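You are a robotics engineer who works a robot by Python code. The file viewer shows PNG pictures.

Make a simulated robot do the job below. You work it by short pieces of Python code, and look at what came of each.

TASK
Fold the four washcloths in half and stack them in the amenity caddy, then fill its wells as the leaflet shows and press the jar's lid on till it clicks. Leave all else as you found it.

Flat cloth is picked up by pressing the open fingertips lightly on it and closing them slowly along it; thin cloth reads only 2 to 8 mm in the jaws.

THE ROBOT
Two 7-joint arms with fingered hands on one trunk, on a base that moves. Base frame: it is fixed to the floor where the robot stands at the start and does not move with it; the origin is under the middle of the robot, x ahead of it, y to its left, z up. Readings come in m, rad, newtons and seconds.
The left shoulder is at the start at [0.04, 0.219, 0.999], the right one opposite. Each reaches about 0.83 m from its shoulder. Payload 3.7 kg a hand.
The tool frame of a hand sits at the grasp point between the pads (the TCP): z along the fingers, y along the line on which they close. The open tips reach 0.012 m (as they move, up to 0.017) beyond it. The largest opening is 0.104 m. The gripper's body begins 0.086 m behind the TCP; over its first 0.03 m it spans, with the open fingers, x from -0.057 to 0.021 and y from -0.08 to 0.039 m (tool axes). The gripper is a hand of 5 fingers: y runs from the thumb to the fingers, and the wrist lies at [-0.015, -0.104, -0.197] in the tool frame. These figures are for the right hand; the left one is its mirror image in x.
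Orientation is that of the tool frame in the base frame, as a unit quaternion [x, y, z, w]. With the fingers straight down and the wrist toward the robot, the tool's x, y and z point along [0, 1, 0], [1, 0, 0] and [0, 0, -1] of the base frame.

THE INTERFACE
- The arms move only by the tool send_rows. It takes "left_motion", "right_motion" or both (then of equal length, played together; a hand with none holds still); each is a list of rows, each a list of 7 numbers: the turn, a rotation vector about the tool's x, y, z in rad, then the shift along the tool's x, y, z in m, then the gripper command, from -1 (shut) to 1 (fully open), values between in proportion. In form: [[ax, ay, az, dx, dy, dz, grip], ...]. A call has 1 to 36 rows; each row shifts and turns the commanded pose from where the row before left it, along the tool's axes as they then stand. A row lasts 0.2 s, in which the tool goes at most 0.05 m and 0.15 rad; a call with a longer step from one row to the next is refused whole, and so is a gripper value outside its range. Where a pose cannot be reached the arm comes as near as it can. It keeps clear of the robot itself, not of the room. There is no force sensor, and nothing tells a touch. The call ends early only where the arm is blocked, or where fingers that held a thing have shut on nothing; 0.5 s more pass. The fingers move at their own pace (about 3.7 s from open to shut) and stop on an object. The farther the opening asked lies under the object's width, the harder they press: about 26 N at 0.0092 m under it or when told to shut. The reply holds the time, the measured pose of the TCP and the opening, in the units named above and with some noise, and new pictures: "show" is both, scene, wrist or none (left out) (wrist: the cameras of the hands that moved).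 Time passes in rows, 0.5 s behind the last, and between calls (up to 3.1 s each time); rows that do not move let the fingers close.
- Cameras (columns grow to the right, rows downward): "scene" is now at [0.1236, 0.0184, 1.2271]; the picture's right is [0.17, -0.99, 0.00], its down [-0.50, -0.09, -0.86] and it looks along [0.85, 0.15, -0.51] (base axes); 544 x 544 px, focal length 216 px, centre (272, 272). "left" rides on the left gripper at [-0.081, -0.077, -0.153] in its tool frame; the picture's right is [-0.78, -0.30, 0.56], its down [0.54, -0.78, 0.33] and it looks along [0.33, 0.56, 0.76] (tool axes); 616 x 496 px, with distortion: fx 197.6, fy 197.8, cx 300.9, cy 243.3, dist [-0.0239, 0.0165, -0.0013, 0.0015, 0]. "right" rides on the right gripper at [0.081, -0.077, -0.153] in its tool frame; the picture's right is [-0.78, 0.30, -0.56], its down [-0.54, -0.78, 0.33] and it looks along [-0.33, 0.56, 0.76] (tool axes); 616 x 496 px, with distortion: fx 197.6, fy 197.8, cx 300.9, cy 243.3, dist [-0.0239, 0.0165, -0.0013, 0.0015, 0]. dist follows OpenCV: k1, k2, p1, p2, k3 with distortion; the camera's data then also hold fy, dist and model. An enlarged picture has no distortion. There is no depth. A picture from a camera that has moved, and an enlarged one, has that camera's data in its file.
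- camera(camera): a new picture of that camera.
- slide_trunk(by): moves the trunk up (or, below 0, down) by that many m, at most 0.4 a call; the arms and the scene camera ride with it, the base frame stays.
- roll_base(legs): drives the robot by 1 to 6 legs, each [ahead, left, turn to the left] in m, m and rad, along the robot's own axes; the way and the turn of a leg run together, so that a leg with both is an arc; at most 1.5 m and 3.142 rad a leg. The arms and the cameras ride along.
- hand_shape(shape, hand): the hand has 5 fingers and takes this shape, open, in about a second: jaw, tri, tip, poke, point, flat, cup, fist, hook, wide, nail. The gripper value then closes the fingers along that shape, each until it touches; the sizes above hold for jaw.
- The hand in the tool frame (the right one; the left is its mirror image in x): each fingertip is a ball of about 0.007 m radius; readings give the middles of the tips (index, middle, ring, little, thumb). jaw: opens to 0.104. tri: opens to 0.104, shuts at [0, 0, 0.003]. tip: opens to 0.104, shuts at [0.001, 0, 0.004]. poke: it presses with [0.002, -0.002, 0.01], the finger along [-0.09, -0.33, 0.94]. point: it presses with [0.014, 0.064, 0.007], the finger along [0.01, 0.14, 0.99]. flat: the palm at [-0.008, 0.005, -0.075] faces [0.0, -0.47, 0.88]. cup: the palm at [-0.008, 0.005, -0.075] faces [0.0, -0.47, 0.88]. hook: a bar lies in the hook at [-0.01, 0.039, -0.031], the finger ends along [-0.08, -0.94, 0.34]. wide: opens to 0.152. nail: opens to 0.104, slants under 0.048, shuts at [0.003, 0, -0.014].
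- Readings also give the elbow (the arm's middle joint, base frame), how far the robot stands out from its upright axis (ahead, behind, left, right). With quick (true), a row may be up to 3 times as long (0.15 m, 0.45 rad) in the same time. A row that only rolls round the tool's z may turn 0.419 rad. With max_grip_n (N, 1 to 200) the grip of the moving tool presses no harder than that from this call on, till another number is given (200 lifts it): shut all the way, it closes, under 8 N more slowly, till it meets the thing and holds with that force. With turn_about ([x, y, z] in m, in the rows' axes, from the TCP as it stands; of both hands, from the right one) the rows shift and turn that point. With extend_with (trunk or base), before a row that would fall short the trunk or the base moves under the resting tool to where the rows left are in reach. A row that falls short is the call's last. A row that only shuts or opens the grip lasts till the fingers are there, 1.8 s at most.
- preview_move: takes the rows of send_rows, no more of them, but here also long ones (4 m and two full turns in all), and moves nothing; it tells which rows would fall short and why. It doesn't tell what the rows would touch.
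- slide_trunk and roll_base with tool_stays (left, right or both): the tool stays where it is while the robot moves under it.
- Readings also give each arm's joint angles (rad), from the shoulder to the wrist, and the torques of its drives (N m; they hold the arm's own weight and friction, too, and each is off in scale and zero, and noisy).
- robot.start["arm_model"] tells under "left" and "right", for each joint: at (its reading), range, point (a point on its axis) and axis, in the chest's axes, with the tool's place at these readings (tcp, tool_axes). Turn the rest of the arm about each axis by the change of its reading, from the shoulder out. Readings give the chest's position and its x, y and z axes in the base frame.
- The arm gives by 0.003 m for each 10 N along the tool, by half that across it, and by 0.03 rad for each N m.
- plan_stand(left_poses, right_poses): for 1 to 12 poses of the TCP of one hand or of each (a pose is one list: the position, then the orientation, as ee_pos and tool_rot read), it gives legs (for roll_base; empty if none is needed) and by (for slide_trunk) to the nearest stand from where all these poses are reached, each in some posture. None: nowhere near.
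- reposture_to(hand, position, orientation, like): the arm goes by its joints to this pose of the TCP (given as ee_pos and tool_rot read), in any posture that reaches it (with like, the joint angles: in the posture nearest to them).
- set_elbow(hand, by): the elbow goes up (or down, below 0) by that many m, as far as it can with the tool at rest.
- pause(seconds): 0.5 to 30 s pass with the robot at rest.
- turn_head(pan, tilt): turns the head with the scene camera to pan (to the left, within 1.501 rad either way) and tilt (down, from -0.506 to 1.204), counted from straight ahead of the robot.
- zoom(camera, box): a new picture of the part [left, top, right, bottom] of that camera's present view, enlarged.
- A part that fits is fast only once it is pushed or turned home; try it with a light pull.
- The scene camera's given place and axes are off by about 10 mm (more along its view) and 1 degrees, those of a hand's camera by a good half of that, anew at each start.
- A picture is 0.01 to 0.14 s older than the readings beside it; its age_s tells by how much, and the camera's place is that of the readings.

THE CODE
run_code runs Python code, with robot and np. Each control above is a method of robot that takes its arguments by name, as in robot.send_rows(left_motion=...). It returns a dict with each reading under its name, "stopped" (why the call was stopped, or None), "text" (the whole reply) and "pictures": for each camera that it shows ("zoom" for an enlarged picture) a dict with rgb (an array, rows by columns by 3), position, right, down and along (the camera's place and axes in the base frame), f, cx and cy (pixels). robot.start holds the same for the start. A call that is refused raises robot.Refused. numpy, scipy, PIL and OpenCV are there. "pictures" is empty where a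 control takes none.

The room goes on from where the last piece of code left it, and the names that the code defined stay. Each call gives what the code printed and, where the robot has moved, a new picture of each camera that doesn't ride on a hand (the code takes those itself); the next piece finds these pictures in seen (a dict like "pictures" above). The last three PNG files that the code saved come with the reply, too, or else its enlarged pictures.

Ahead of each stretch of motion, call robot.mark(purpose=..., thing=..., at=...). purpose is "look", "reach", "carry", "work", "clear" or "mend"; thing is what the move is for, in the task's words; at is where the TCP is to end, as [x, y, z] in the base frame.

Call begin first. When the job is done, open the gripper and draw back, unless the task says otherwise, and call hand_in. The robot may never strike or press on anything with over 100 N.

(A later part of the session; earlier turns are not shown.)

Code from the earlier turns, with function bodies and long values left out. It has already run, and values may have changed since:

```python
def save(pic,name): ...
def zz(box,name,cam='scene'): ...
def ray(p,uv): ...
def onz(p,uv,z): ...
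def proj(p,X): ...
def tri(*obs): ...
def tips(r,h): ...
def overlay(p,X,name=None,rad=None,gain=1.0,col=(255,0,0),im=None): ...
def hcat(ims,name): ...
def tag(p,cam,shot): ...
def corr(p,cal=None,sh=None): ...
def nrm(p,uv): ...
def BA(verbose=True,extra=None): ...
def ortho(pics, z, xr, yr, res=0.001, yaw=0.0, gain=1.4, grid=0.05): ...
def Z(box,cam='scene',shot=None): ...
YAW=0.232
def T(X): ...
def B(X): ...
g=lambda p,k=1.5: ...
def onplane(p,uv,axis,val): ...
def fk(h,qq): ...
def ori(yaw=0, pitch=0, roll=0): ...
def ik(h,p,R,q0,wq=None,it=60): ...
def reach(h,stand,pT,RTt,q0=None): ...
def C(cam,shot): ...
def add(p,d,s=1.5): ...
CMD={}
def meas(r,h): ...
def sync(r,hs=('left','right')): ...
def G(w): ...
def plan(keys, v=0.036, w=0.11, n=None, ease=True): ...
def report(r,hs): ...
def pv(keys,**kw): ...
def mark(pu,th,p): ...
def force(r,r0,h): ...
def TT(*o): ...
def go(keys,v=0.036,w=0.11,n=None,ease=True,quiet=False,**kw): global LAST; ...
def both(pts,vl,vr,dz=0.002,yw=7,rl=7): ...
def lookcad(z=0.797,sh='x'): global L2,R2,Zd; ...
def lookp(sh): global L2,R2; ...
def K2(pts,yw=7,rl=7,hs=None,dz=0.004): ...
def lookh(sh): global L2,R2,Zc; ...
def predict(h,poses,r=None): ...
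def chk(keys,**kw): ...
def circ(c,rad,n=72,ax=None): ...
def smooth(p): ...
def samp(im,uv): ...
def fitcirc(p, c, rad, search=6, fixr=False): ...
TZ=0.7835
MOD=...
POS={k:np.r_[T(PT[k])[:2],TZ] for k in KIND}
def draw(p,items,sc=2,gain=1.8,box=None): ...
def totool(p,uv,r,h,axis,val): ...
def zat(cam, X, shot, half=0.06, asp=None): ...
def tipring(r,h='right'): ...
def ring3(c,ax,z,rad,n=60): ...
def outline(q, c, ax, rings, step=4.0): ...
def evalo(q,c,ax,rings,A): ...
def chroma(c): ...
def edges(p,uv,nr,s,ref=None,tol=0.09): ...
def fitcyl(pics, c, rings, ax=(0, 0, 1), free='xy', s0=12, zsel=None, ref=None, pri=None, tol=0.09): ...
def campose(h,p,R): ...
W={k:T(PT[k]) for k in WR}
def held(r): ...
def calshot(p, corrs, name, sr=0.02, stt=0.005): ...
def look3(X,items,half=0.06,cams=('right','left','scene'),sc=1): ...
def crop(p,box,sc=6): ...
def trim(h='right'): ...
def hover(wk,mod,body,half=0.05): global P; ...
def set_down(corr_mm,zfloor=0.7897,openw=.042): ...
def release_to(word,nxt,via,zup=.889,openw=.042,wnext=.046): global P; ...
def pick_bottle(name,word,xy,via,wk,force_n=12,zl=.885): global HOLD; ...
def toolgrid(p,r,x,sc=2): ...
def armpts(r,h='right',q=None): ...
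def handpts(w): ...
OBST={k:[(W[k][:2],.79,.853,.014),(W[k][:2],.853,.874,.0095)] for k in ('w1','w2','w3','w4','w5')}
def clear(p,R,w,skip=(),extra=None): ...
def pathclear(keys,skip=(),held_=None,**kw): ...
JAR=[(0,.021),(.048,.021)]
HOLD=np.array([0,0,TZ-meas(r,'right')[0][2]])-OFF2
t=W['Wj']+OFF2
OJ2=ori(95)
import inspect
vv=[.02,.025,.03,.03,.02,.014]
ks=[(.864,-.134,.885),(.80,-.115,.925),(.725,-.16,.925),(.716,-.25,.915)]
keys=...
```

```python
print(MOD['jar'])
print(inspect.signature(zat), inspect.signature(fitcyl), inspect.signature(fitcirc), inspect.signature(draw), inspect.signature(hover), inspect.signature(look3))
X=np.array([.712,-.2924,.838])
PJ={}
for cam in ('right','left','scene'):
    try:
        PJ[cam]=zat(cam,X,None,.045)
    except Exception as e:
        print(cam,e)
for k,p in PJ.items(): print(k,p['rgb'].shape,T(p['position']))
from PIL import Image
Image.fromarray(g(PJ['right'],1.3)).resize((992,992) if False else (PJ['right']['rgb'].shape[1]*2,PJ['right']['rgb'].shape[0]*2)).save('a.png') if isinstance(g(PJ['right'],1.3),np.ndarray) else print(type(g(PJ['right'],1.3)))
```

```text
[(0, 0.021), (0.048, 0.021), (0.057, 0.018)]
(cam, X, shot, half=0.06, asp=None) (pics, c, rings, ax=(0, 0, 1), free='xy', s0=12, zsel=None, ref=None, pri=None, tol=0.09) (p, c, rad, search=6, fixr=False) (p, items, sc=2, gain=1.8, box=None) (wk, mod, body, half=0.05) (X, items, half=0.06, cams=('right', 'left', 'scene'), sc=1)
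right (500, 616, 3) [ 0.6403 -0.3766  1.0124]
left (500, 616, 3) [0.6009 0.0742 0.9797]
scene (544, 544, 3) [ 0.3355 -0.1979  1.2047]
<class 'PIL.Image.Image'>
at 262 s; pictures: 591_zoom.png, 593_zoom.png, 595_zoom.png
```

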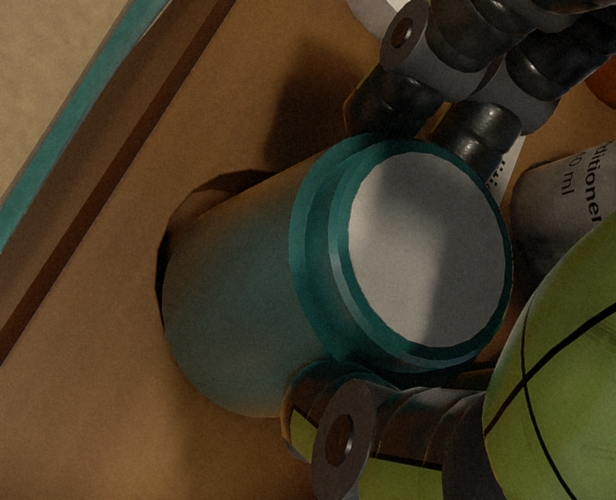

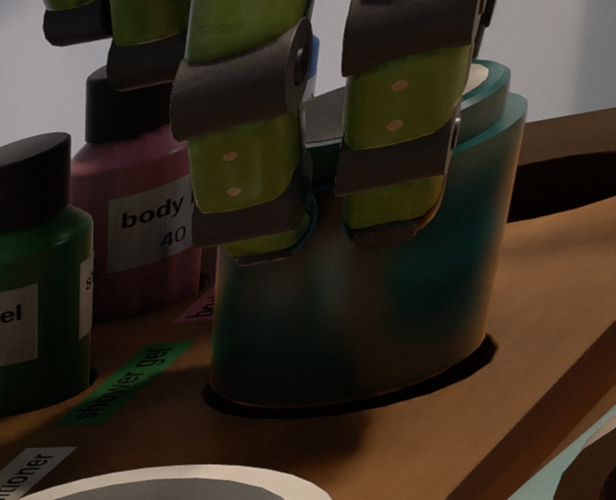

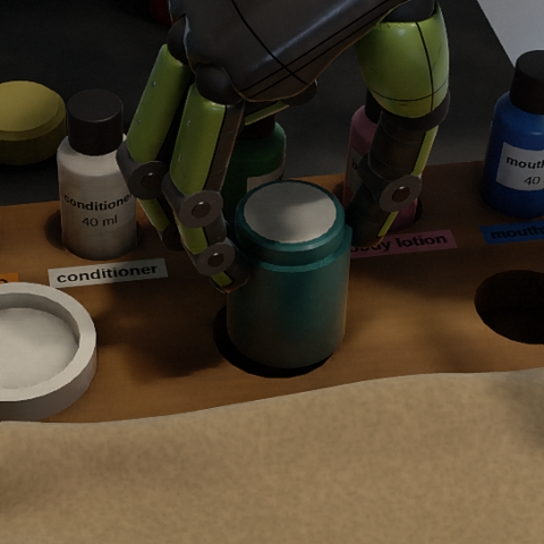

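```python
from scipy.optimize import least_squares
def prj(p,Xb):
    d=np.atleast_2d(Xb)-np.array(p['position'])
    x=d@np.array(p['right']);y=d@np.array(p['down']);z=d@np.array(p['along'])
    return np.c_[p['cx']+p['f']*x/z,p['cy']+p['f']*y/z]
def ringT(c,r,ax=(0,0,1),n=360):
    ax=np.array(ax,float);ax/=np.linalg.norm(ax)
    e1=np.cross(ax,[0,1,0]);e1/=np.linalg.norm(e1);e2=np.cross(ax,e1)
    a=np.linspace(0,2*np.pi,n,endpoint=False)
    P=np.array(c)+r*(np.outer(np.cos(a),e1)+np.outer(np.sin(a),e2))
    cs,sn=np.cos(YAW),np.sin(YAW)
    return np.c_[cs*P[:,0]-sn*P[:,1],sn*P[:,0]+cs*P[:,1],P[:,2]]
def dring(p,pts,c,r,ax=(0,0,1),sh=(0,0)):
    Q=prj(p,ringT(c,r,ax))+np.array(sh)
    out=[]
    for q in pts:
        d=np.linalg.norm(Q-q,axis=1);i=d.argmin()
        tg=Q[(i+1)%len(Q)]-Q[i-1];tg/=np.linalg.norm(tg)
        out.append(tg[0]*(q[1]-Q[i,1])-tg[1]*(q[0]-Q[i,0]))
    return np.array(out)
print(np.abs(ringT((.7,-.3,.8),0)[0]-B((.7,-.3,.8))).max())
well={'right':[(155,290),(159,245),(170,213),(195,190),(225,174),(260,168)],
      'left':[(203,397),(220,411),(280,419),(350,412),(430,391),(485,365),(497,347)],
      'scene':[(215,330),(222,352),(250,372),(285,377),(315,369),(221,308)]}
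bot={'right':[(163,300),(168,340),(185,375),(215,403),(250,416),(164,262)],
     'left':[(215,395),(250,406),(300,407),(370,397),(440,373),(480,347)],
     'scene':[(233,341),(250,358),(285,368),(320,361),(340,343)]}
top={'right':[(513,270),(490,338),(440,366),(331,245),(350,182),(420,140),(480,170)],
     'left':[(511,72),(490,60),(335,95)],
     'scene':[(236,213),(260,188),(295,181),(330,195),(345,220),(290,251),(255,242)]}
def res(x):
    c=x[:3];ax=np.array([x[3],x[4],1.]);ax/=np.linalg.norm(ax);o=[]
    for i,k in enumerate(PJ):
        sh=x[5+2*i:7+2*i]
        o+=list(dring(PJ[k],np.array(well[k],float),W['Wj'],.023,sh=sh))
        o+=list(dring(PJ[k],np.array(bot[k],float),c,.021,ax,sh))
        o+=list(dring(PJ[k],np.array(top[k],float),c+.057*ax,.018,ax,sh))
    return np.array(o)
x0=np.r_[W['Wj']+[0,-.003,.003],0,0,np.zeros(6)]
for i,k in enumerate(PJ):
    x0[5+2*i:7+2*i]=np.mean(well[k],0)*0+least_squares(lambda s:dring(PJ[k],np.array(well[k],float),W['Wj'],.023,sh=s),[0,0]).x
print(x0[5:])
s=least_squares(res,x0,x_scale=np.r_[[1e-3]*3,.02,.02,[3]*6],loss='soft_l1',f_scale=2)
print((s.x[:3]-W['Wj'])*1e3,s.x[3:5],s.x[5:],np.round(res(s.x),1))
```

```text
1.1102230246251565e-16
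[  6.9408   5.2902  15.0594  34.2296  44.8653 -11.6042]
[ 2.4193 -5.968  -0.5427] [0.0193 0.0388] [ 9.6202  5.6401 17.3171 34.5259 42.7886 -9.5448] [ 3.5  2.2  4.2  0.1 -0.3  2.2 -0.2 -0.2  0.2  0.9  2.8  6.8 11.1  7.8  4.9  0.5 -3.  10.8 16.7  5.2 -0.  -0.8 -1.  -1.4  0.2 -0.6  5.  -1.7 -1.5
  0.2  0.9  4.1 14.4 -0.3 -5.3 -2.7 -3.1 -2.5 -1.5  0.2  1.7  1.5 -0.  -0.7 -0.9 -0.5  2.2 -1.3 -0.  -1.1  4.6  4.   3.4]
at 262 s; pictures: none, as the robot has not moved
```

```python
def res(x):
    c=x[:3];ax=np.array([x[3],x[4],1.]);ax/=np.linalg.norm(ax);o=[]
    for i,k in enumerate(PJ):
        sh=x[5+2*i:7+2*i]
        o+=list(dring(PJ[k],np.array(well[k],float),W['Wj'],x[14],sh=sh))
        o+=list(dring(PJ[k],np.array(bot[k],float),c,x[11],ax,sh))
        o+=list(dring(PJ[k],np.array(top[k],float),c+x[13]*ax,x[12],ax,sh))
    return np.array(o)
x1=np.r_[x0,.021,.018,.057,.023]
s=least_squares(res,x1,x_scale=np.r_[[1e-3]*3,.02,.02,[3]*6,[1e-3]*4],loss='soft_l1',f_scale=2)
print((s.x[:3]-W['Wj'])*1e3,s.x[3:5],s.x[5:],np.round(res(s.x),1))
from PIL import ImageDraw
ims=[]
for i,k in enumerate(PJ):
    im=g(PJ[k],1.6).convert('RGB');d=ImageDraw.Draw(im);x=s.x;ax=np.array([x[3],x[4],1.]);ax/=np.linalg.norm(ax)
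    sc=im.size[0]/PJ[k]['rgb'].shape[1]
    for c,rr,a,col in ((W['Wj'],x[14],(0,0,1),'red'),(x[:3],x[11],ax,'yellow'),(x[:3]+x[13]*ax,x[12],ax,'yellow')):
        for q in (prj(PJ[k],ringT(c,rr,a,60))+x[5+2*i:7+2*i])*sc: d.point(tuple(q),fill=col); d.ellipse([q[0]-1,q[1]-1,q[0]+1,q[1]+1],fill=col)
    ims.append(im)
hcat(ims).save('a.png')
```

```text
[ 1.4009 -4.3881  0.8681] [0.0422 0.048 ] [ 13.9587   9.4137  18.5085  30.5577  48.0338 -12.8016   0.0229   0.0196   0.0541   0.0242] [ 1.7  1.6  4.2  0.1 -0.9  0.4 -1.4  0.3  1.1  0.6  0.   2.8  3.2  0.3 -0.2 -0.7 -8.4 -0.5  6.8  0.1 -0.2  0.7  0.5 -0.7 -1.6 -7.4  0.  -1.4  0.
  2.1  1.3 -2.   7.1 -0.  -2.  -0.8  0.1 -0.1 -1.  -2.1  0.8 -0.5 -0.2 -0.2 -1.7 -4.8 -2.7 -3.4 -1.8 -4.1  0.8  1.6 -0.3]
Traceback (most recent call last):
  File "code127", line 21, in <module>
    hcat(ims).save('a.png')
    ~~~~^^^^^
TypeError: hcat() missing 1 required positional argument: 'name'
at 262 s; pictures: none, as the robot has not moved
```

```python
hcat(ims,'a.png')
```

```text
at 262 s; pictures: a.png
```

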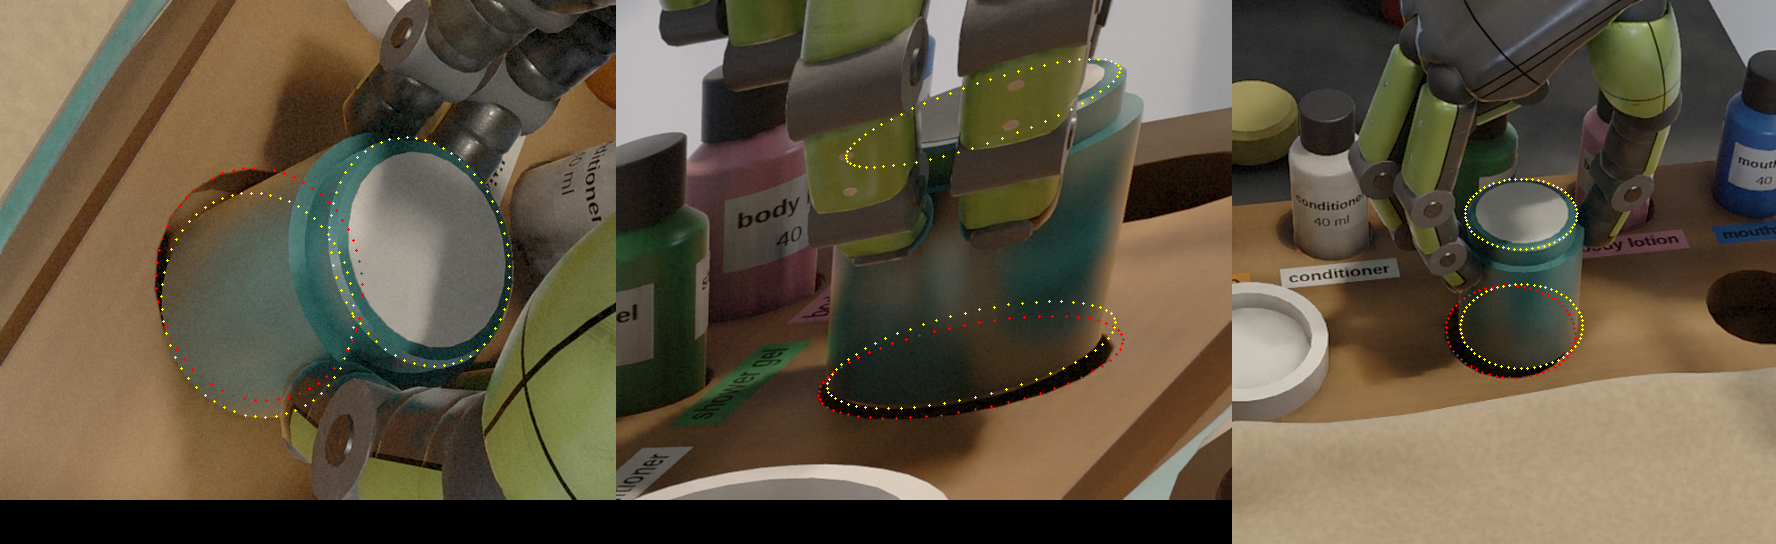

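```python
p=CMD['right'][0] if isinstance(CMD['right'],(tuple,list)) else CMD['right']
print(p)
tj=np.array([t[0]-.001,t[1]+.004,.859])
r=go({'right':[(tj,None,None)]},n=[2])
for cam in ('right','left','scene'): PJ[cam]=zat(cam,X,None,.045)
hcat([g(PJ[k],1.6) for k in PJ],'a.png')
```

```text
[ 0.7157 -0.2942  0.8583]
right p [ 0.7148 -0.2905  0.858 ] err [ 0.2 -0.3 -1. ] rot [-0.3  0.   0. ] w 0.0356 elb [ 0.56 -0.61  0.98] q [1.4, 1.21, -1.17, 1.82, 1.98, -1.33, -0.71]
t 262.8 stopped None chest z 0.9982
at 263 s; pictures: scene, a.png
```

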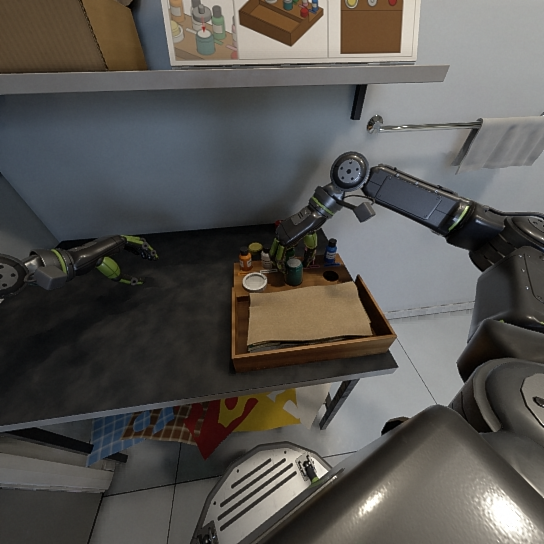

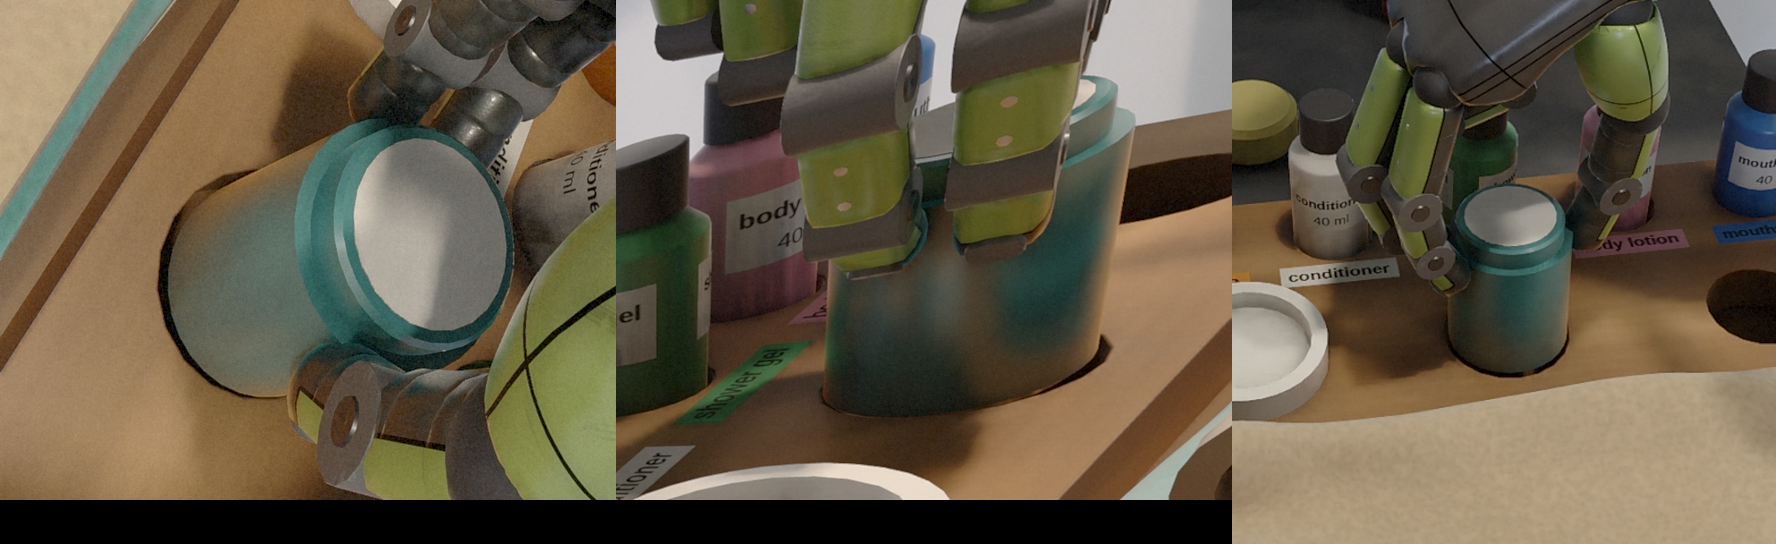

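```python
r0=r
r=go({'right':[((tj[0]-.0007,tj[1]-.0004,.8375),None,None)]},v=[.007])
print(force(r,r0,'right'))
for cam in ('right','left','scene'): PJ[cam]=zat(cam,X,None,.045)
hcat([g(PJ[k],1.6) for k in PJ],'a.png')
```

```text
right p [ 0.7137 -0.2903  0.8394] err [-0.3  0.4  1.9] rot [ 0.1 -0.2  0. ] w 0.0356 elb [ 0.55 -0.61  0.98] q [1.35, 1.22, -1.18, 1.83, 1.97, -1.28, -0.73]
t 264.1 stopped None chest z 0.9982
[-1.2 -0.2  5.5]
at 264 s; pictures: scene, a.png
```

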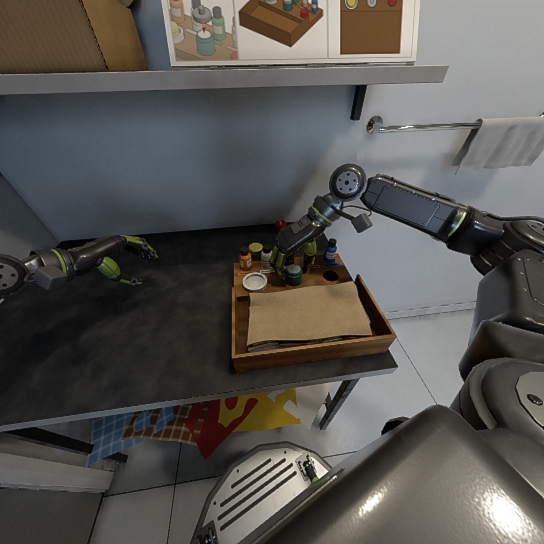

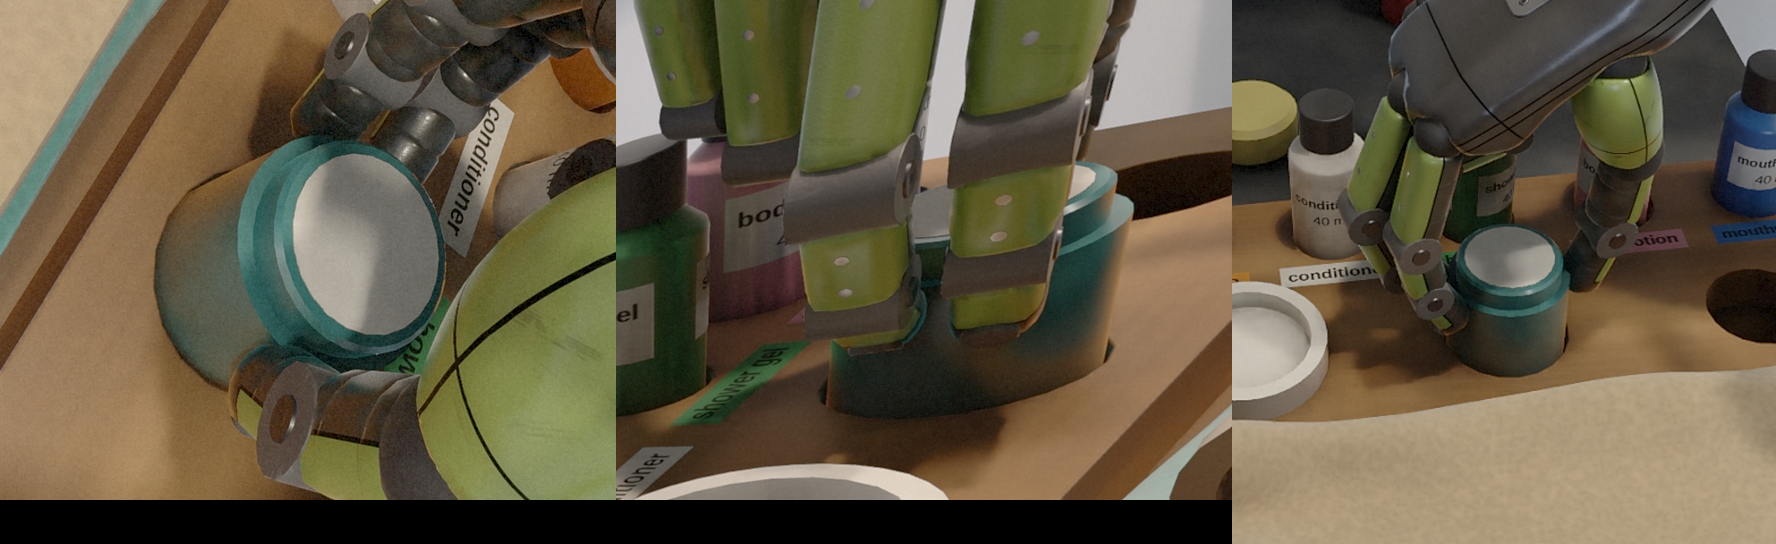

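```python
OBST['jar']=[(W['Wj'][:2].copy(),.79,.847,.022)]
pr=POS['red'].copy(); print(pr, MOD['red'])
for yaw in (10,20,30):
    print(yaw, clear(np.array([pr[0],pr[1],.815]),ori(yaw),.054,['red']))
p0=CMD['right'][0]
keys={'right':[(None,None,G(.054)),((p0[0],p0[1],.895),None,None),((.76,-.295,.918),ori(75),None),((.88,-.30,.912),ori(40),None),((pr[0]+.002,pr[1]-.0016,.865),ori(20),G(.056))]}
vv=[.02,.025,.034,.04,.03]
pv(keys,v=vv); chk(keys,v=vv); pathclear(keys,skip=['jar','red'],v=vv)
```

```text
[ 0.9734 -0.3056  0.7835] [(0, 0.018), (0.0405, 0.018)]
10 (15, 'back')
20 (16, 'back')
30 (19, 'back')
18 rows: every row is in reach
right fingertips at the last pose, as now bent (base frame): [[1.034, -0.054, 0.861], [1.044, -0.069, 0.862], [1.03, -0.098, 0.93], [1.036, -0.108, 0.936], [0.996, -0.089, 0.862]]
right handle 0.946 table 0.193 maxv -0.497 ikerr 0.0000 end elbow [ 0.63 -0.5   1.  ] margins [1.37 1.18 1.25 0.69 0.85 0.59 2.27]
clear (10, 'w3') at 0.0 of 18 end (14, 'back') shelf 0.021
at 264 s; pictures: scene
```

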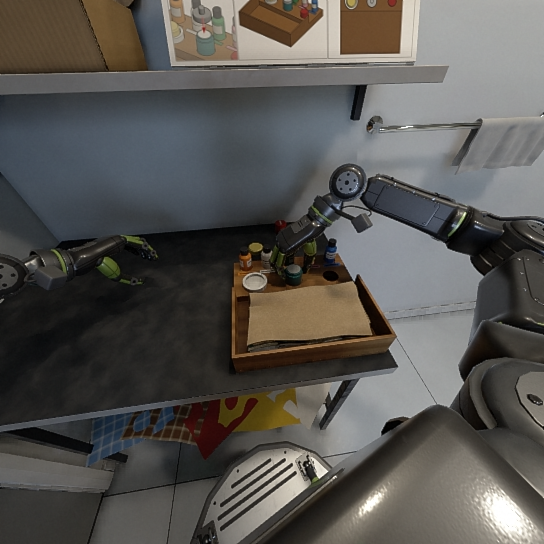

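```python
mark('clear','jar',(p0[0],p0[1],.895))
r=go({'right':[(None,None,G(.054))]},n=[1])
mark('reach','sewing kit',(pr[0],pr[1],.815))
OR=ori(25)
keys={'right':[((p0[0],p0[1],.895),None,None),((.76,-.295,.918),ori(75),None),((.88,-.30,.912),ori(42),None),((pr[0]+.002,pr[1]-.0016,.862),OR,G(.056))]}
r=go(keys,v=[.025,.034,.04,.03])
P=look3(np.array([pr[0],pr[1],.805]),[(MOD['red'],pr)],half=.06)
```

```text
right p [ 0.7136 -0.2906  0.8364] err [-0.4  0.1 -1.1] rot [-0.1 -0.1  0. ] w 0.0541 elb [ 0.55 -0.61  0.98] q [1.35, 1.22, -1.18, 1.84, 1.97, -1.27, -0.73]
t 265.4 stopped None chest z 0.9982
right p [ 0.9753 -0.3068  0.8611] err [-0.1  0.4 -0.9] rot [0.2 0.  0. ] w 0.0545 elb [ 0.63 -0.5   1.  ] q [1.56, 0.79, -1.3, 1.01, 1.35, -1.14, 0.13]
t 269.3 stopped None chest z 0.9976
at 269 s; pictures: scene, a.png
```

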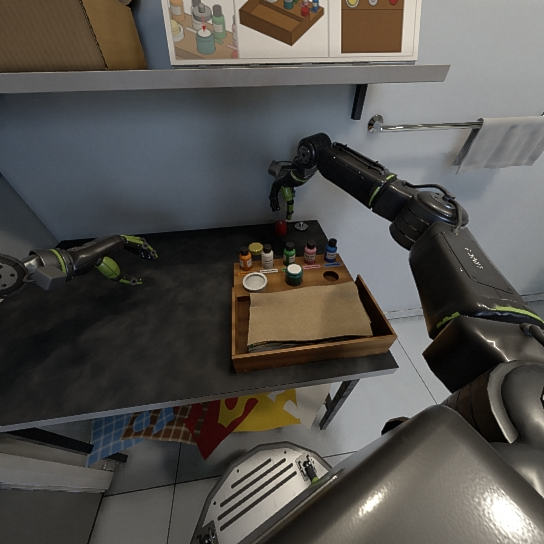

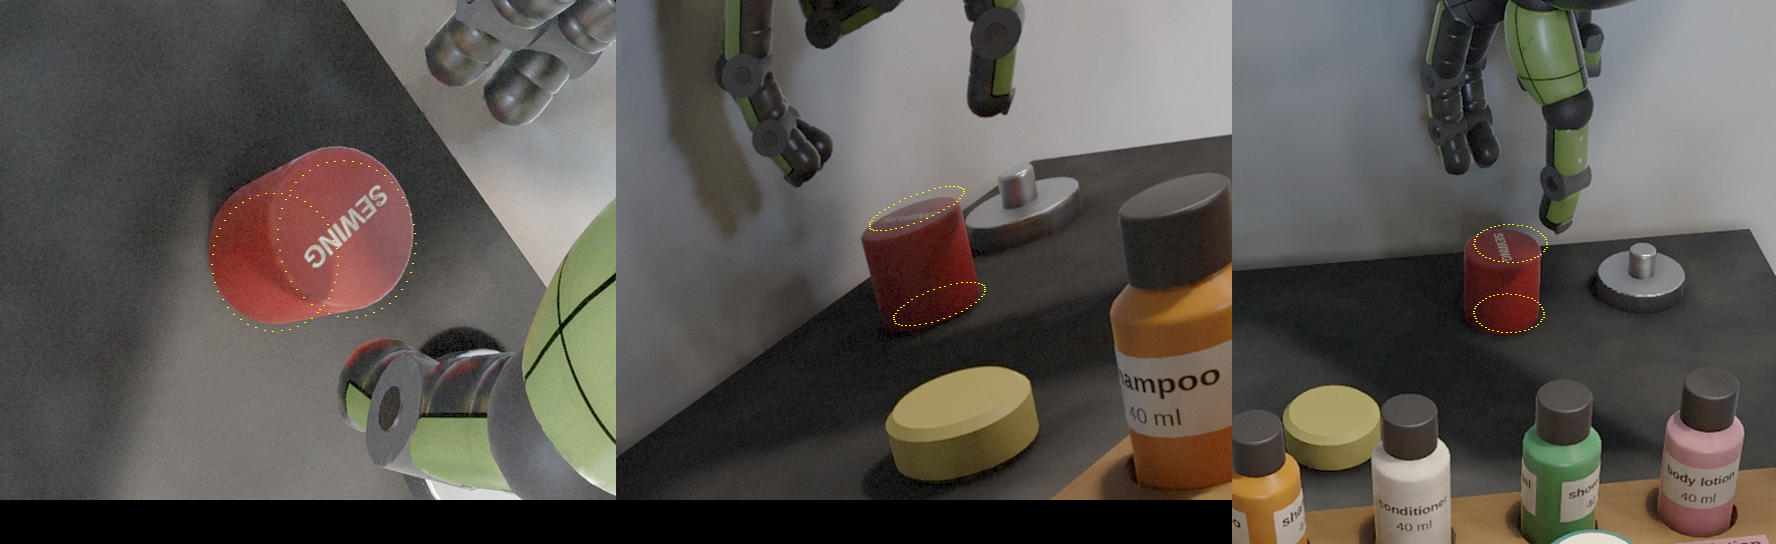

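```python
pc=P['right']
topr=np.array([(332,147),(292,163),(272,205),(285,268),(355,308),(395,285),(413,240),(400,185),(365,153)],float)
botr=np.array([(209,250),(218,210),(240,188),(222,295),(250,318),(280,324)],float)
def res(x): 
    c=np.array([x[0],x[1],TZ]);return np.r_[dring(pc,topr,c+[0,0,x[3]],x[2]),dring(pc,botr,c,x[2])]
s=least_squares(res,[pr[0]+.002,pr[1]+.003,.018,.038],x_scale=1e-3,loss='soft_l1')
print(s.x,np.round(res(s.x),1))
print(fitcyl([pc],np.array([s.x[0],s.x[1],TZ]),[(0,s.x[2]),(s.x[3],s.x[2])],s0=6))
```

```text
[ 0.9727 -0.302   0.0192  0.0398] [-0.8  1.5 -0.6 -2.6  0.5  0.1  0.  -0.4 -0.7 -0.7  1.8  1.8  0.1 -0.2  0.6]
(array([ 0.9743, -0.3027,  0.7835]), array([-0.,  0.,  1.]), [0.78])
at 269 s; pictures: none, as the robot has not moved
```

```python
pr=np.array([.9732,-.3025,TZ]);MOD['red']=[(0,.019),(.04,.019)]
gp=np.array([pr[0],pr[1],.8185])
print(clear(gp,OR,.054,['red']))
r=go({'right':[(gp,None,None)]},v=[.015])
r=go({'right':[(None,None,-1)]},n=[1],max_grip_n=13)
P=look3(np.array([pr[0],pr[1],.805]),[(MOD['red'],pr)],half=.05)
```

```text
(18, 'back')
right p [ 0.9727 -0.3022  0.8175] err [-0.5  0.3 -1. ] rot [ 0.2 -0.1  0. ] w 0.0545 elb [ 0.63 -0.5   0.98] q [1.47, 0.8, -1.31, 1.05, 1.31, -1.06, 0.17]
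t 270.4 stopped None chest z 0.9976
right p [ 0.973 -0.302  0.818] err [-0.2  0.5 -0.5] rot [ 0.2 -0.1  0. ] w 0.0297 elb [ 0.63 -0.5   0.98] q [1.47, 0.8, -1.31, 1.05, 1.32, -1.06, 0.16]
t 272.1 stopped None chest z 0.9976
at 272 s; pictures: scene, a.png
```

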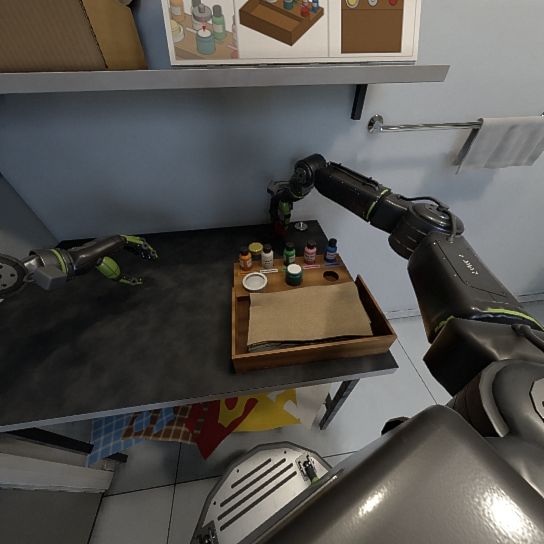

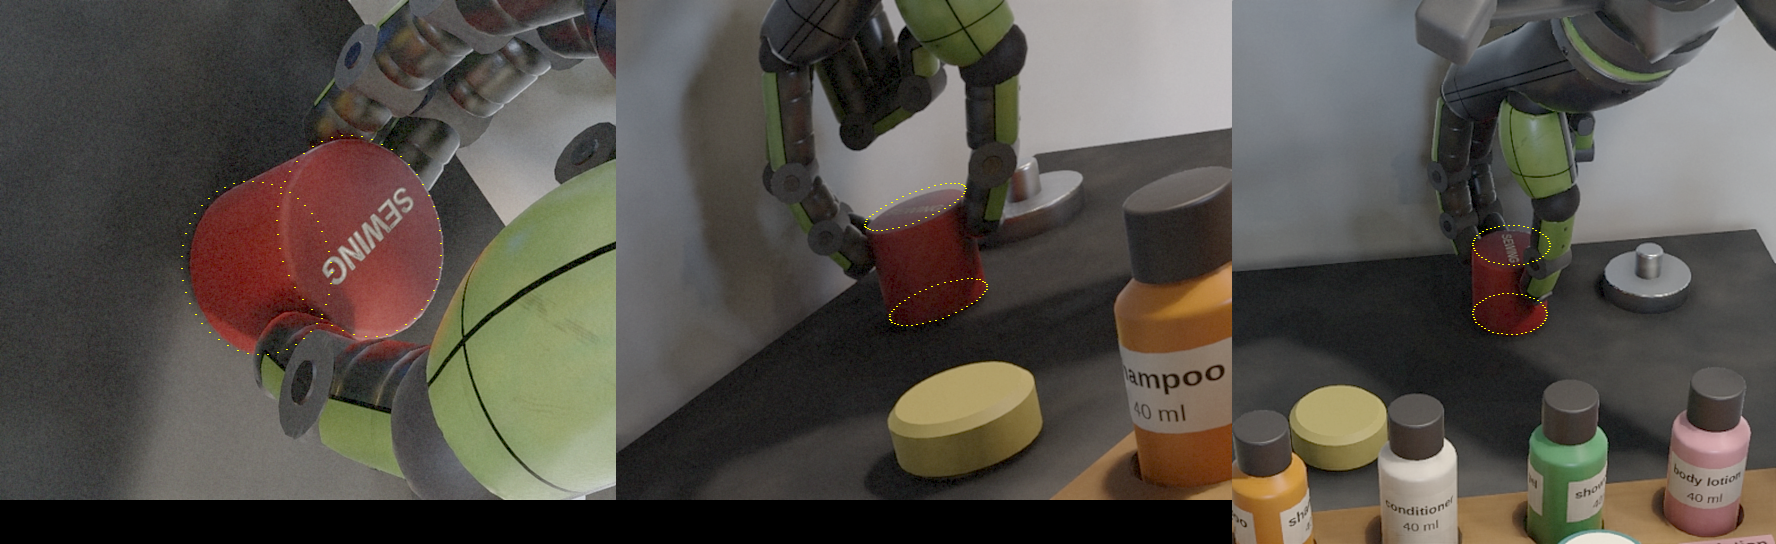

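```python
HOLD=np.array([0,0,TZ-.818])
tr=W['Wr']+[.002,.001,0]
OW=ori(88)
keys={'right':[((.965,-.305,.875),None,None),((.86,-.36,.925),ori(45),None),((.775,-.379,.927),ori(70),None),((tr[0]+.006,tr[1],.912),OW,None),((tr[0],tr[1],.857),None,None)]}
vv=[.025,.036,.032,.028,.018]
pv(keys,v=vv); chk(keys,v=vv); pathclear(keys,skip=['red'],held_=(HOLD[2],.019,.04),v=vv)
for yaw in (80,88,95): print(yaw,clear(np.array([tr[0],tr[1],.826]),ori(yaw),.044,['red']))
```

```text
18 rows: every row is in reach
right fingertips at the last pose, as now bent (base frame): [[0.772, -0.196, 0.852], [0.789, -0.191, 0.852], [0.811, -0.217, 0.916], [0.822, -0.216, 0.922], [0.789, -0.238, 0.853]]
right handle 0.952 table 0.202 maxv -0.503 ikerr 0.0000 end elbow [ 0.49 -0.66  1.  ] margins [1.37 1.1  1.26 0.7  0.77 0.51 2.15]
clear (17, 'w5') at 11.0 of 18 end (27, 'w4') shelf 0.011
80 (7, 'w5')
88 (9, 'w5')
95 (8, 'w4')
at 272 s; pictures: scene
```

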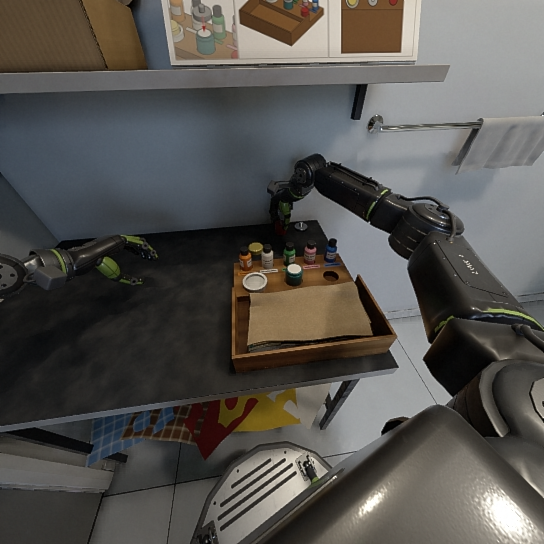

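```python
keys={'right':[((.965,-.305,.875),None,None),((.86,-.36,.921),ori(45),None),((.775,-.379,.925),ori(70),None),((tr[0]+.006,tr[1],.912),OW,None),((tr[0],tr[1],.857),None,None)]}
mark('carry','sewing kit',(tr[0],tr[1],.828))
r=go(keys,v=vv)
X=np.array([W['Wr'][0],W['Wr'][1],.83])
for cam in ('right','left','scene'): PJ[cam]=zat(cam,X,None,.045)
hcat([g(PJ[k],1.6) for k in PJ],'a.png')
```

```text
right p [ 0.715  -0.3896  0.8561] err [ 0.6 -0.2 -0.9] rot [ 0.2 -0.1  0.1] w 0.0294 elb [ 0.49 -0.66  1.  ] q [1.35, 1.47, -1.15, 1.81, 2.08, -1.34, -0.86]
t 276.3 stopped None chest z 0.9987
at 276 s; pictures: scene, a.png
```

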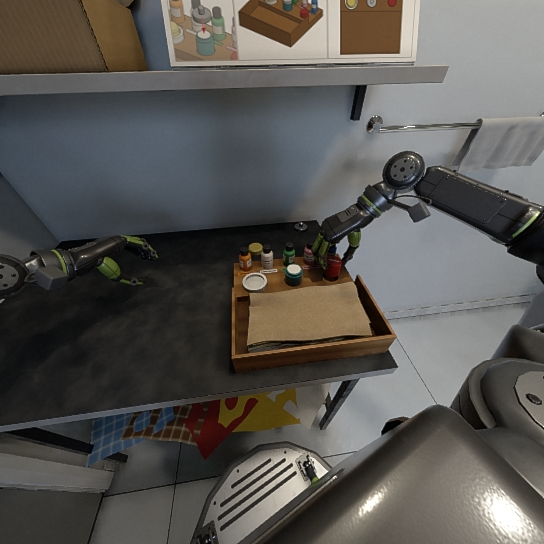

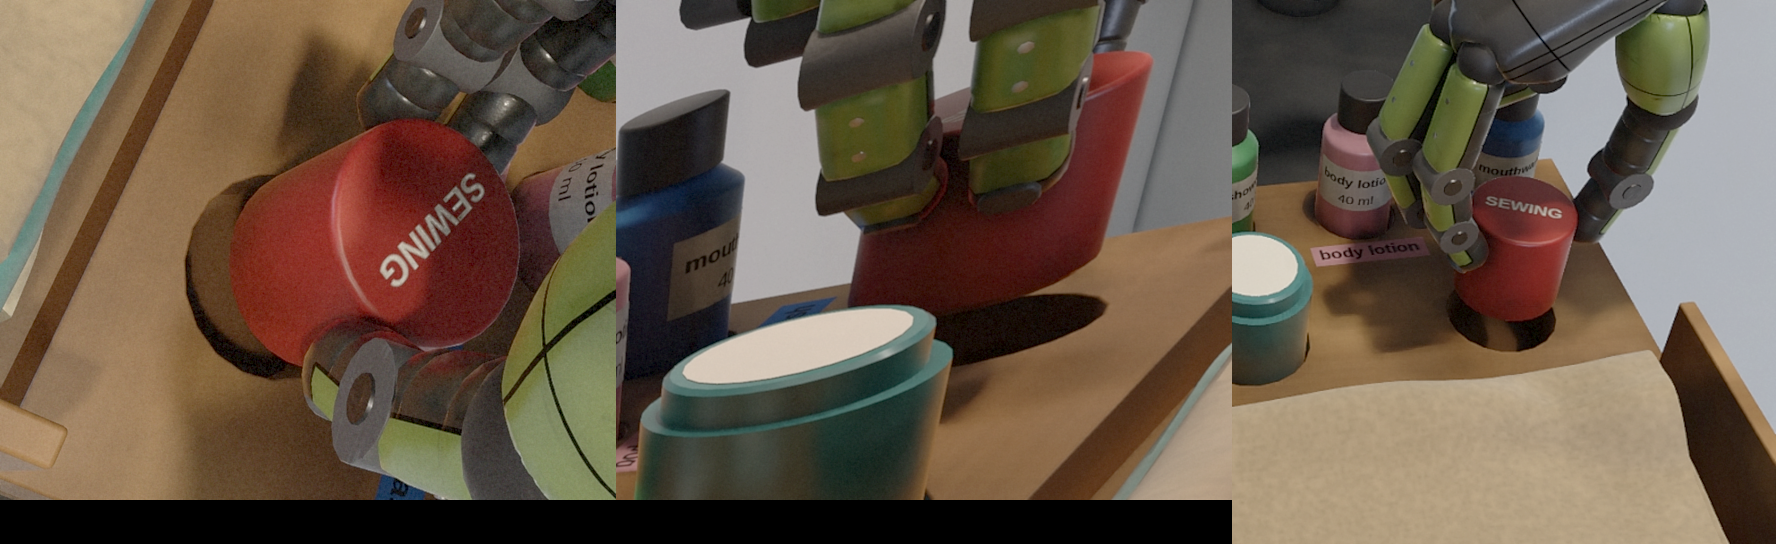

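```python
def relfit(PJ,well,bot,top,Wc,rw,rb,rt,h,z0=.008,fix=False,name='a.png'):
    ks=list(well)
    def res(x):
        c=x[:3];ax=np.array([x[3],x[4],1.]);ax/=np.linalg.norm(ax);o=[]
        for i,k in enumerate(ks):
            sh=x[9+2*i:11+2*i]
            o+=list(dring(PJ[k],np.array(well[k],float),Wc,x[8],sh=sh))
            if k in bot:o+=list(dring(PJ[k],np.array(bot[k],float),c,x[5],ax,sh))
            if k in top:o+=list(dring(PJ[k],np.array(top[k],float),c+x[7]*ax,x[6],ax,sh))
        o+=list((x[5:9]-[rb,rt,h,rw])/(.0002 if fix else .001))+list(x[3:5]/.04)
        return np.array(o)
    x0=np.r_[Wc+[0,0,z0],0,0,rb,rt,h,rw,np.zeros(2*len(ks))]
    for i,k in enumerate(ks):
        best=None
        for s0 in [(a,b) for a in (-20,0,20,45) for b in (-15,5,30)]:
            q=least_squares(lambda s:dring(PJ[k],np.array(well[k],float),Wc,rw,sh=s),s0)
            if best is None or q.cost<best.cost:best=q
        x0[9+2*i:11+2*i]=best.x
    s=least_squares(res,x0,x_scale=np.r_[[1e-3]*3,.02,.02,[1e-3]*4,[3]*2*len(ks)],loss='soft_l1',f_scale=2);x=s.x
    print('off mm',np.round((x[:3]-Wc)*1e3,1),'tilt',np.round(x[3:5],3),'rb rt h rw',np.round(x[5:9],4),'sh',np.round(x[9:],1),'rms',np.sqrt(np.mean(res(x)**2)).round(2))
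    ims=[];ax=np.array([x[3],x[4],1.]);ax/=np.linalg.norm(ax)
    for i,k in enumerate(ks):
        im=g(PJ[k],1.6).convert('RGB');d=ImageDraw.Draw(im)
        for c,rr,a,col in ((Wc,x[8],(0,0,1),'cyan'),(x[:3],x[5],ax,'yellow'),(x[:3]+x[7]*ax,x[6],ax,'yellow')):
            for q in (prj(PJ[k],ringT(c,rr,a,60))+x[9+2*i:11+2*i]): d.ellipse([q[0]-1,q[1]-1,q[0]+1,q[1]+1],fill=col)
        ims.append(im)
    hcat(ims,name);return x
well={'right':[(186,265),(192,225),(215,195),(255,175),(195,320),(218,357),(255,377),(285,378)],
 'left':[(490,308),(464,294),(424,296),(464,332),(384,357),(339,366)],
 'scene':[(216,312),(228,334),(273,351),(313,337),(324,315)]}
bot={'right':[(230,260),(237,220),(255,190),(240,310),(265,345),(295,364)],
 'left':[(484,253),(444,278),(384,299),(329,311),(234,303)],
 'scene':[(224,293),(243,312),(278,321),(313,311),(326,293)]}
top={'right':[(331,215),(350,150),(385,123),(420,120),(470,140),(505,185),(519,245),(500,315),(460,345),(400,335),(355,285)],
 'left':[(536,56),(504,52),(514,78),(334,98)],
 'scene':[(240,210),(258,184),(293,177),(328,188),(345,215),(328,240),(293,246)]}
x=relfit(PJ,well,bot,top,W['Wr'],.0205,.019,.019,.04)
```

```text
off mm [ 2.1  0.5 13.7] tilt [0.006 0.005] rb rt h rw [0.0197 0.0195 0.0369 0.0207] sh [ 7.6  7.5 29.  41.4 48.4 -8.9] rms 2.04
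at 276 s; pictures: a.png
```

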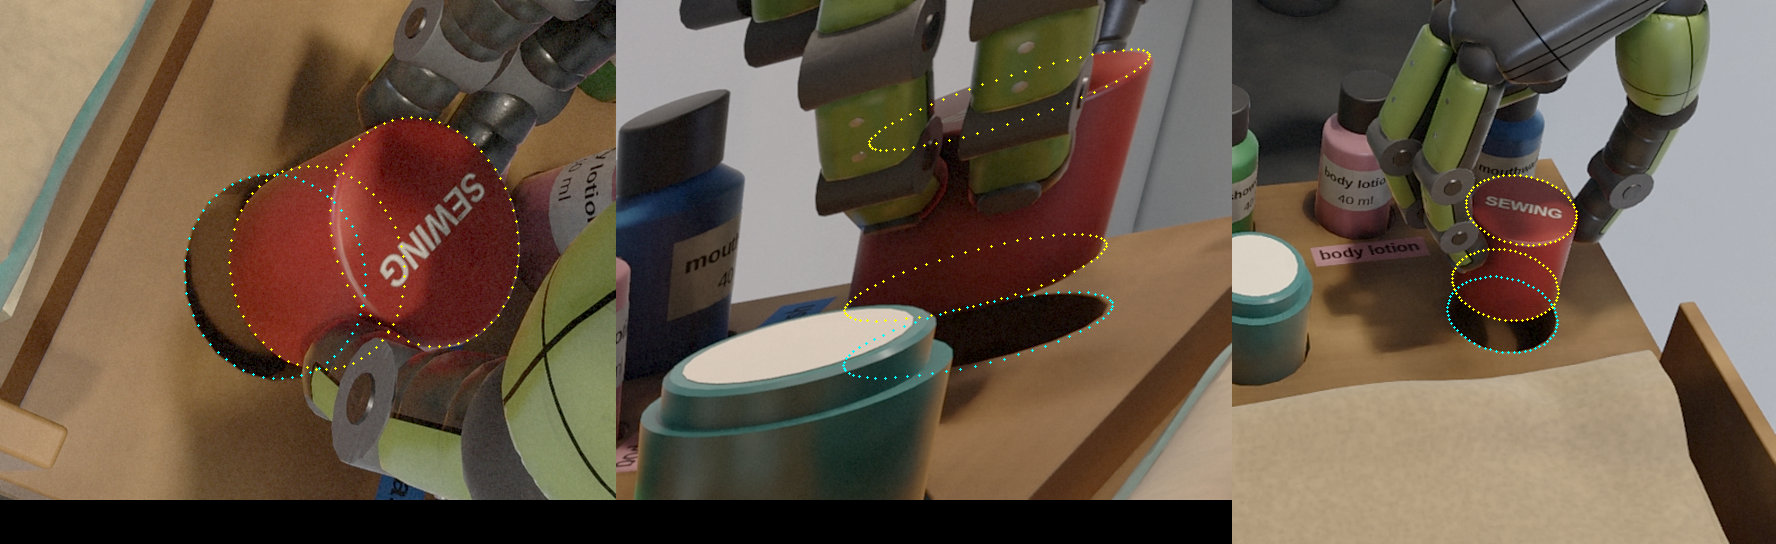

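```python
tr2=np.array([.7129,-.3901,.8445])
r=go({'right':[(tr2,None,None)]},n=[2])
for cam in ('right','left','scene'): PJ[cam]=zat(cam,X-[0,0,.008],None,.04)
hcat([g(PJ[k],1.6) for k in PJ],'a.png')
```

```text
right p [ 0.7133 -0.3901  0.8435] err [ 0.4  0.  -1. ] rot [ 0.2 -0.1  0.1] w 0.0294 elb [ 0.49 -0.66  1.  ] q [1.32, 1.48, -1.16, 1.82, 2.08, -1.3, -0.88]
t 277.2 stopped None chest z 0.9987
at 277 s; pictures: scene, a.png
```

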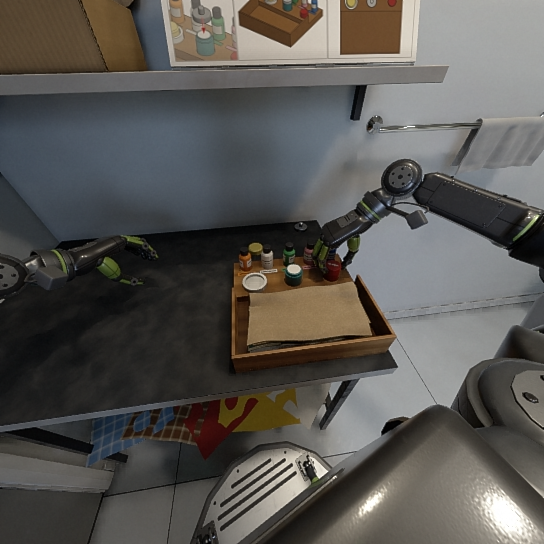

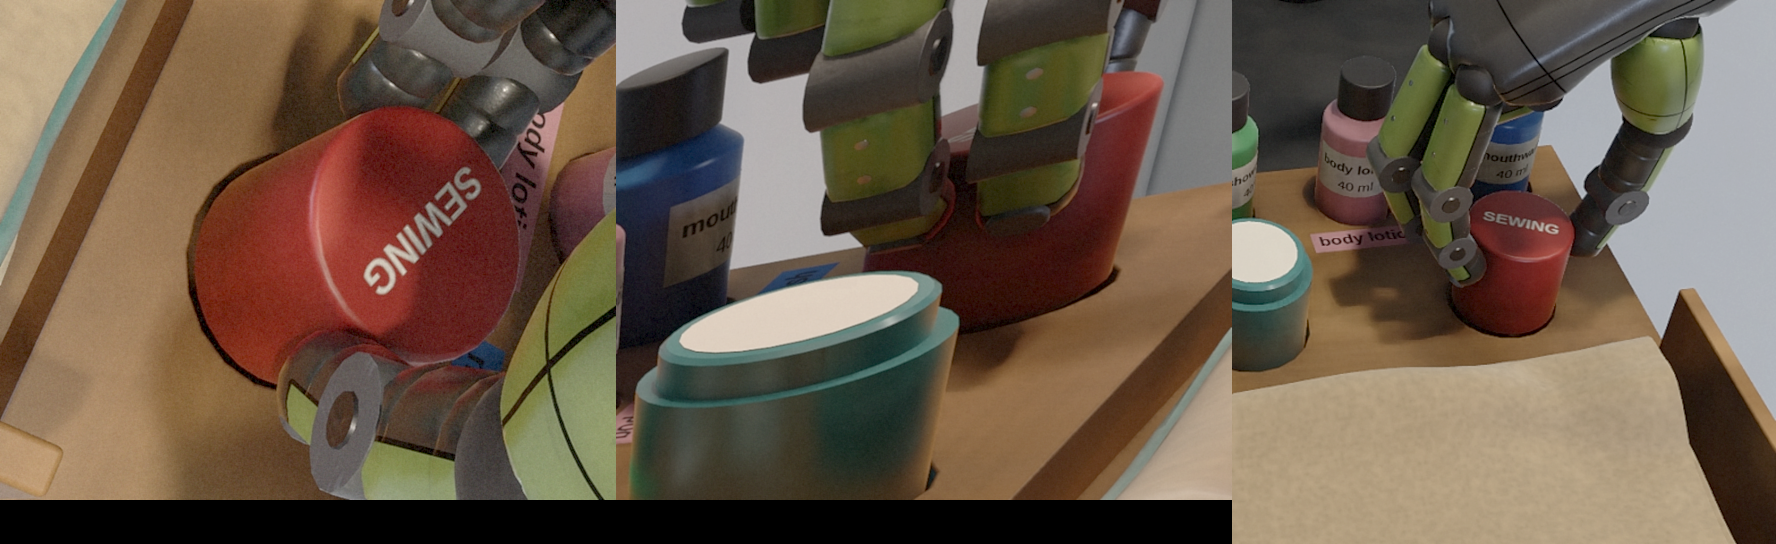

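```python
r0=r
r=go({'right':[((tr2[0]-.0002,tr2[1],.8255),None,None)]},v=[.0065])
print(force(r,r0,'right'))
for cam in ('right','left','scene'): PJ[cam]=zat(cam,X-[0,0,.008],None,.05)
hcat([g(PJ[k],1.6) for k in PJ],'a.png')
```

```text
right p [ 0.7129 -0.3901  0.8247] err [ 0.2  0.  -0.8] rot [ 0.2 -0.1  0.1] w 0.0294 elb [ 0.48 -0.66  0.99] q [1.28, 1.49, -1.18, 1.83, 2.07, -1.25, -0.91]
t 278.3 stopped None chest z 0.9987
[0.1 0.9 0.1]
at 278 s; pictures: scene, a.png
```

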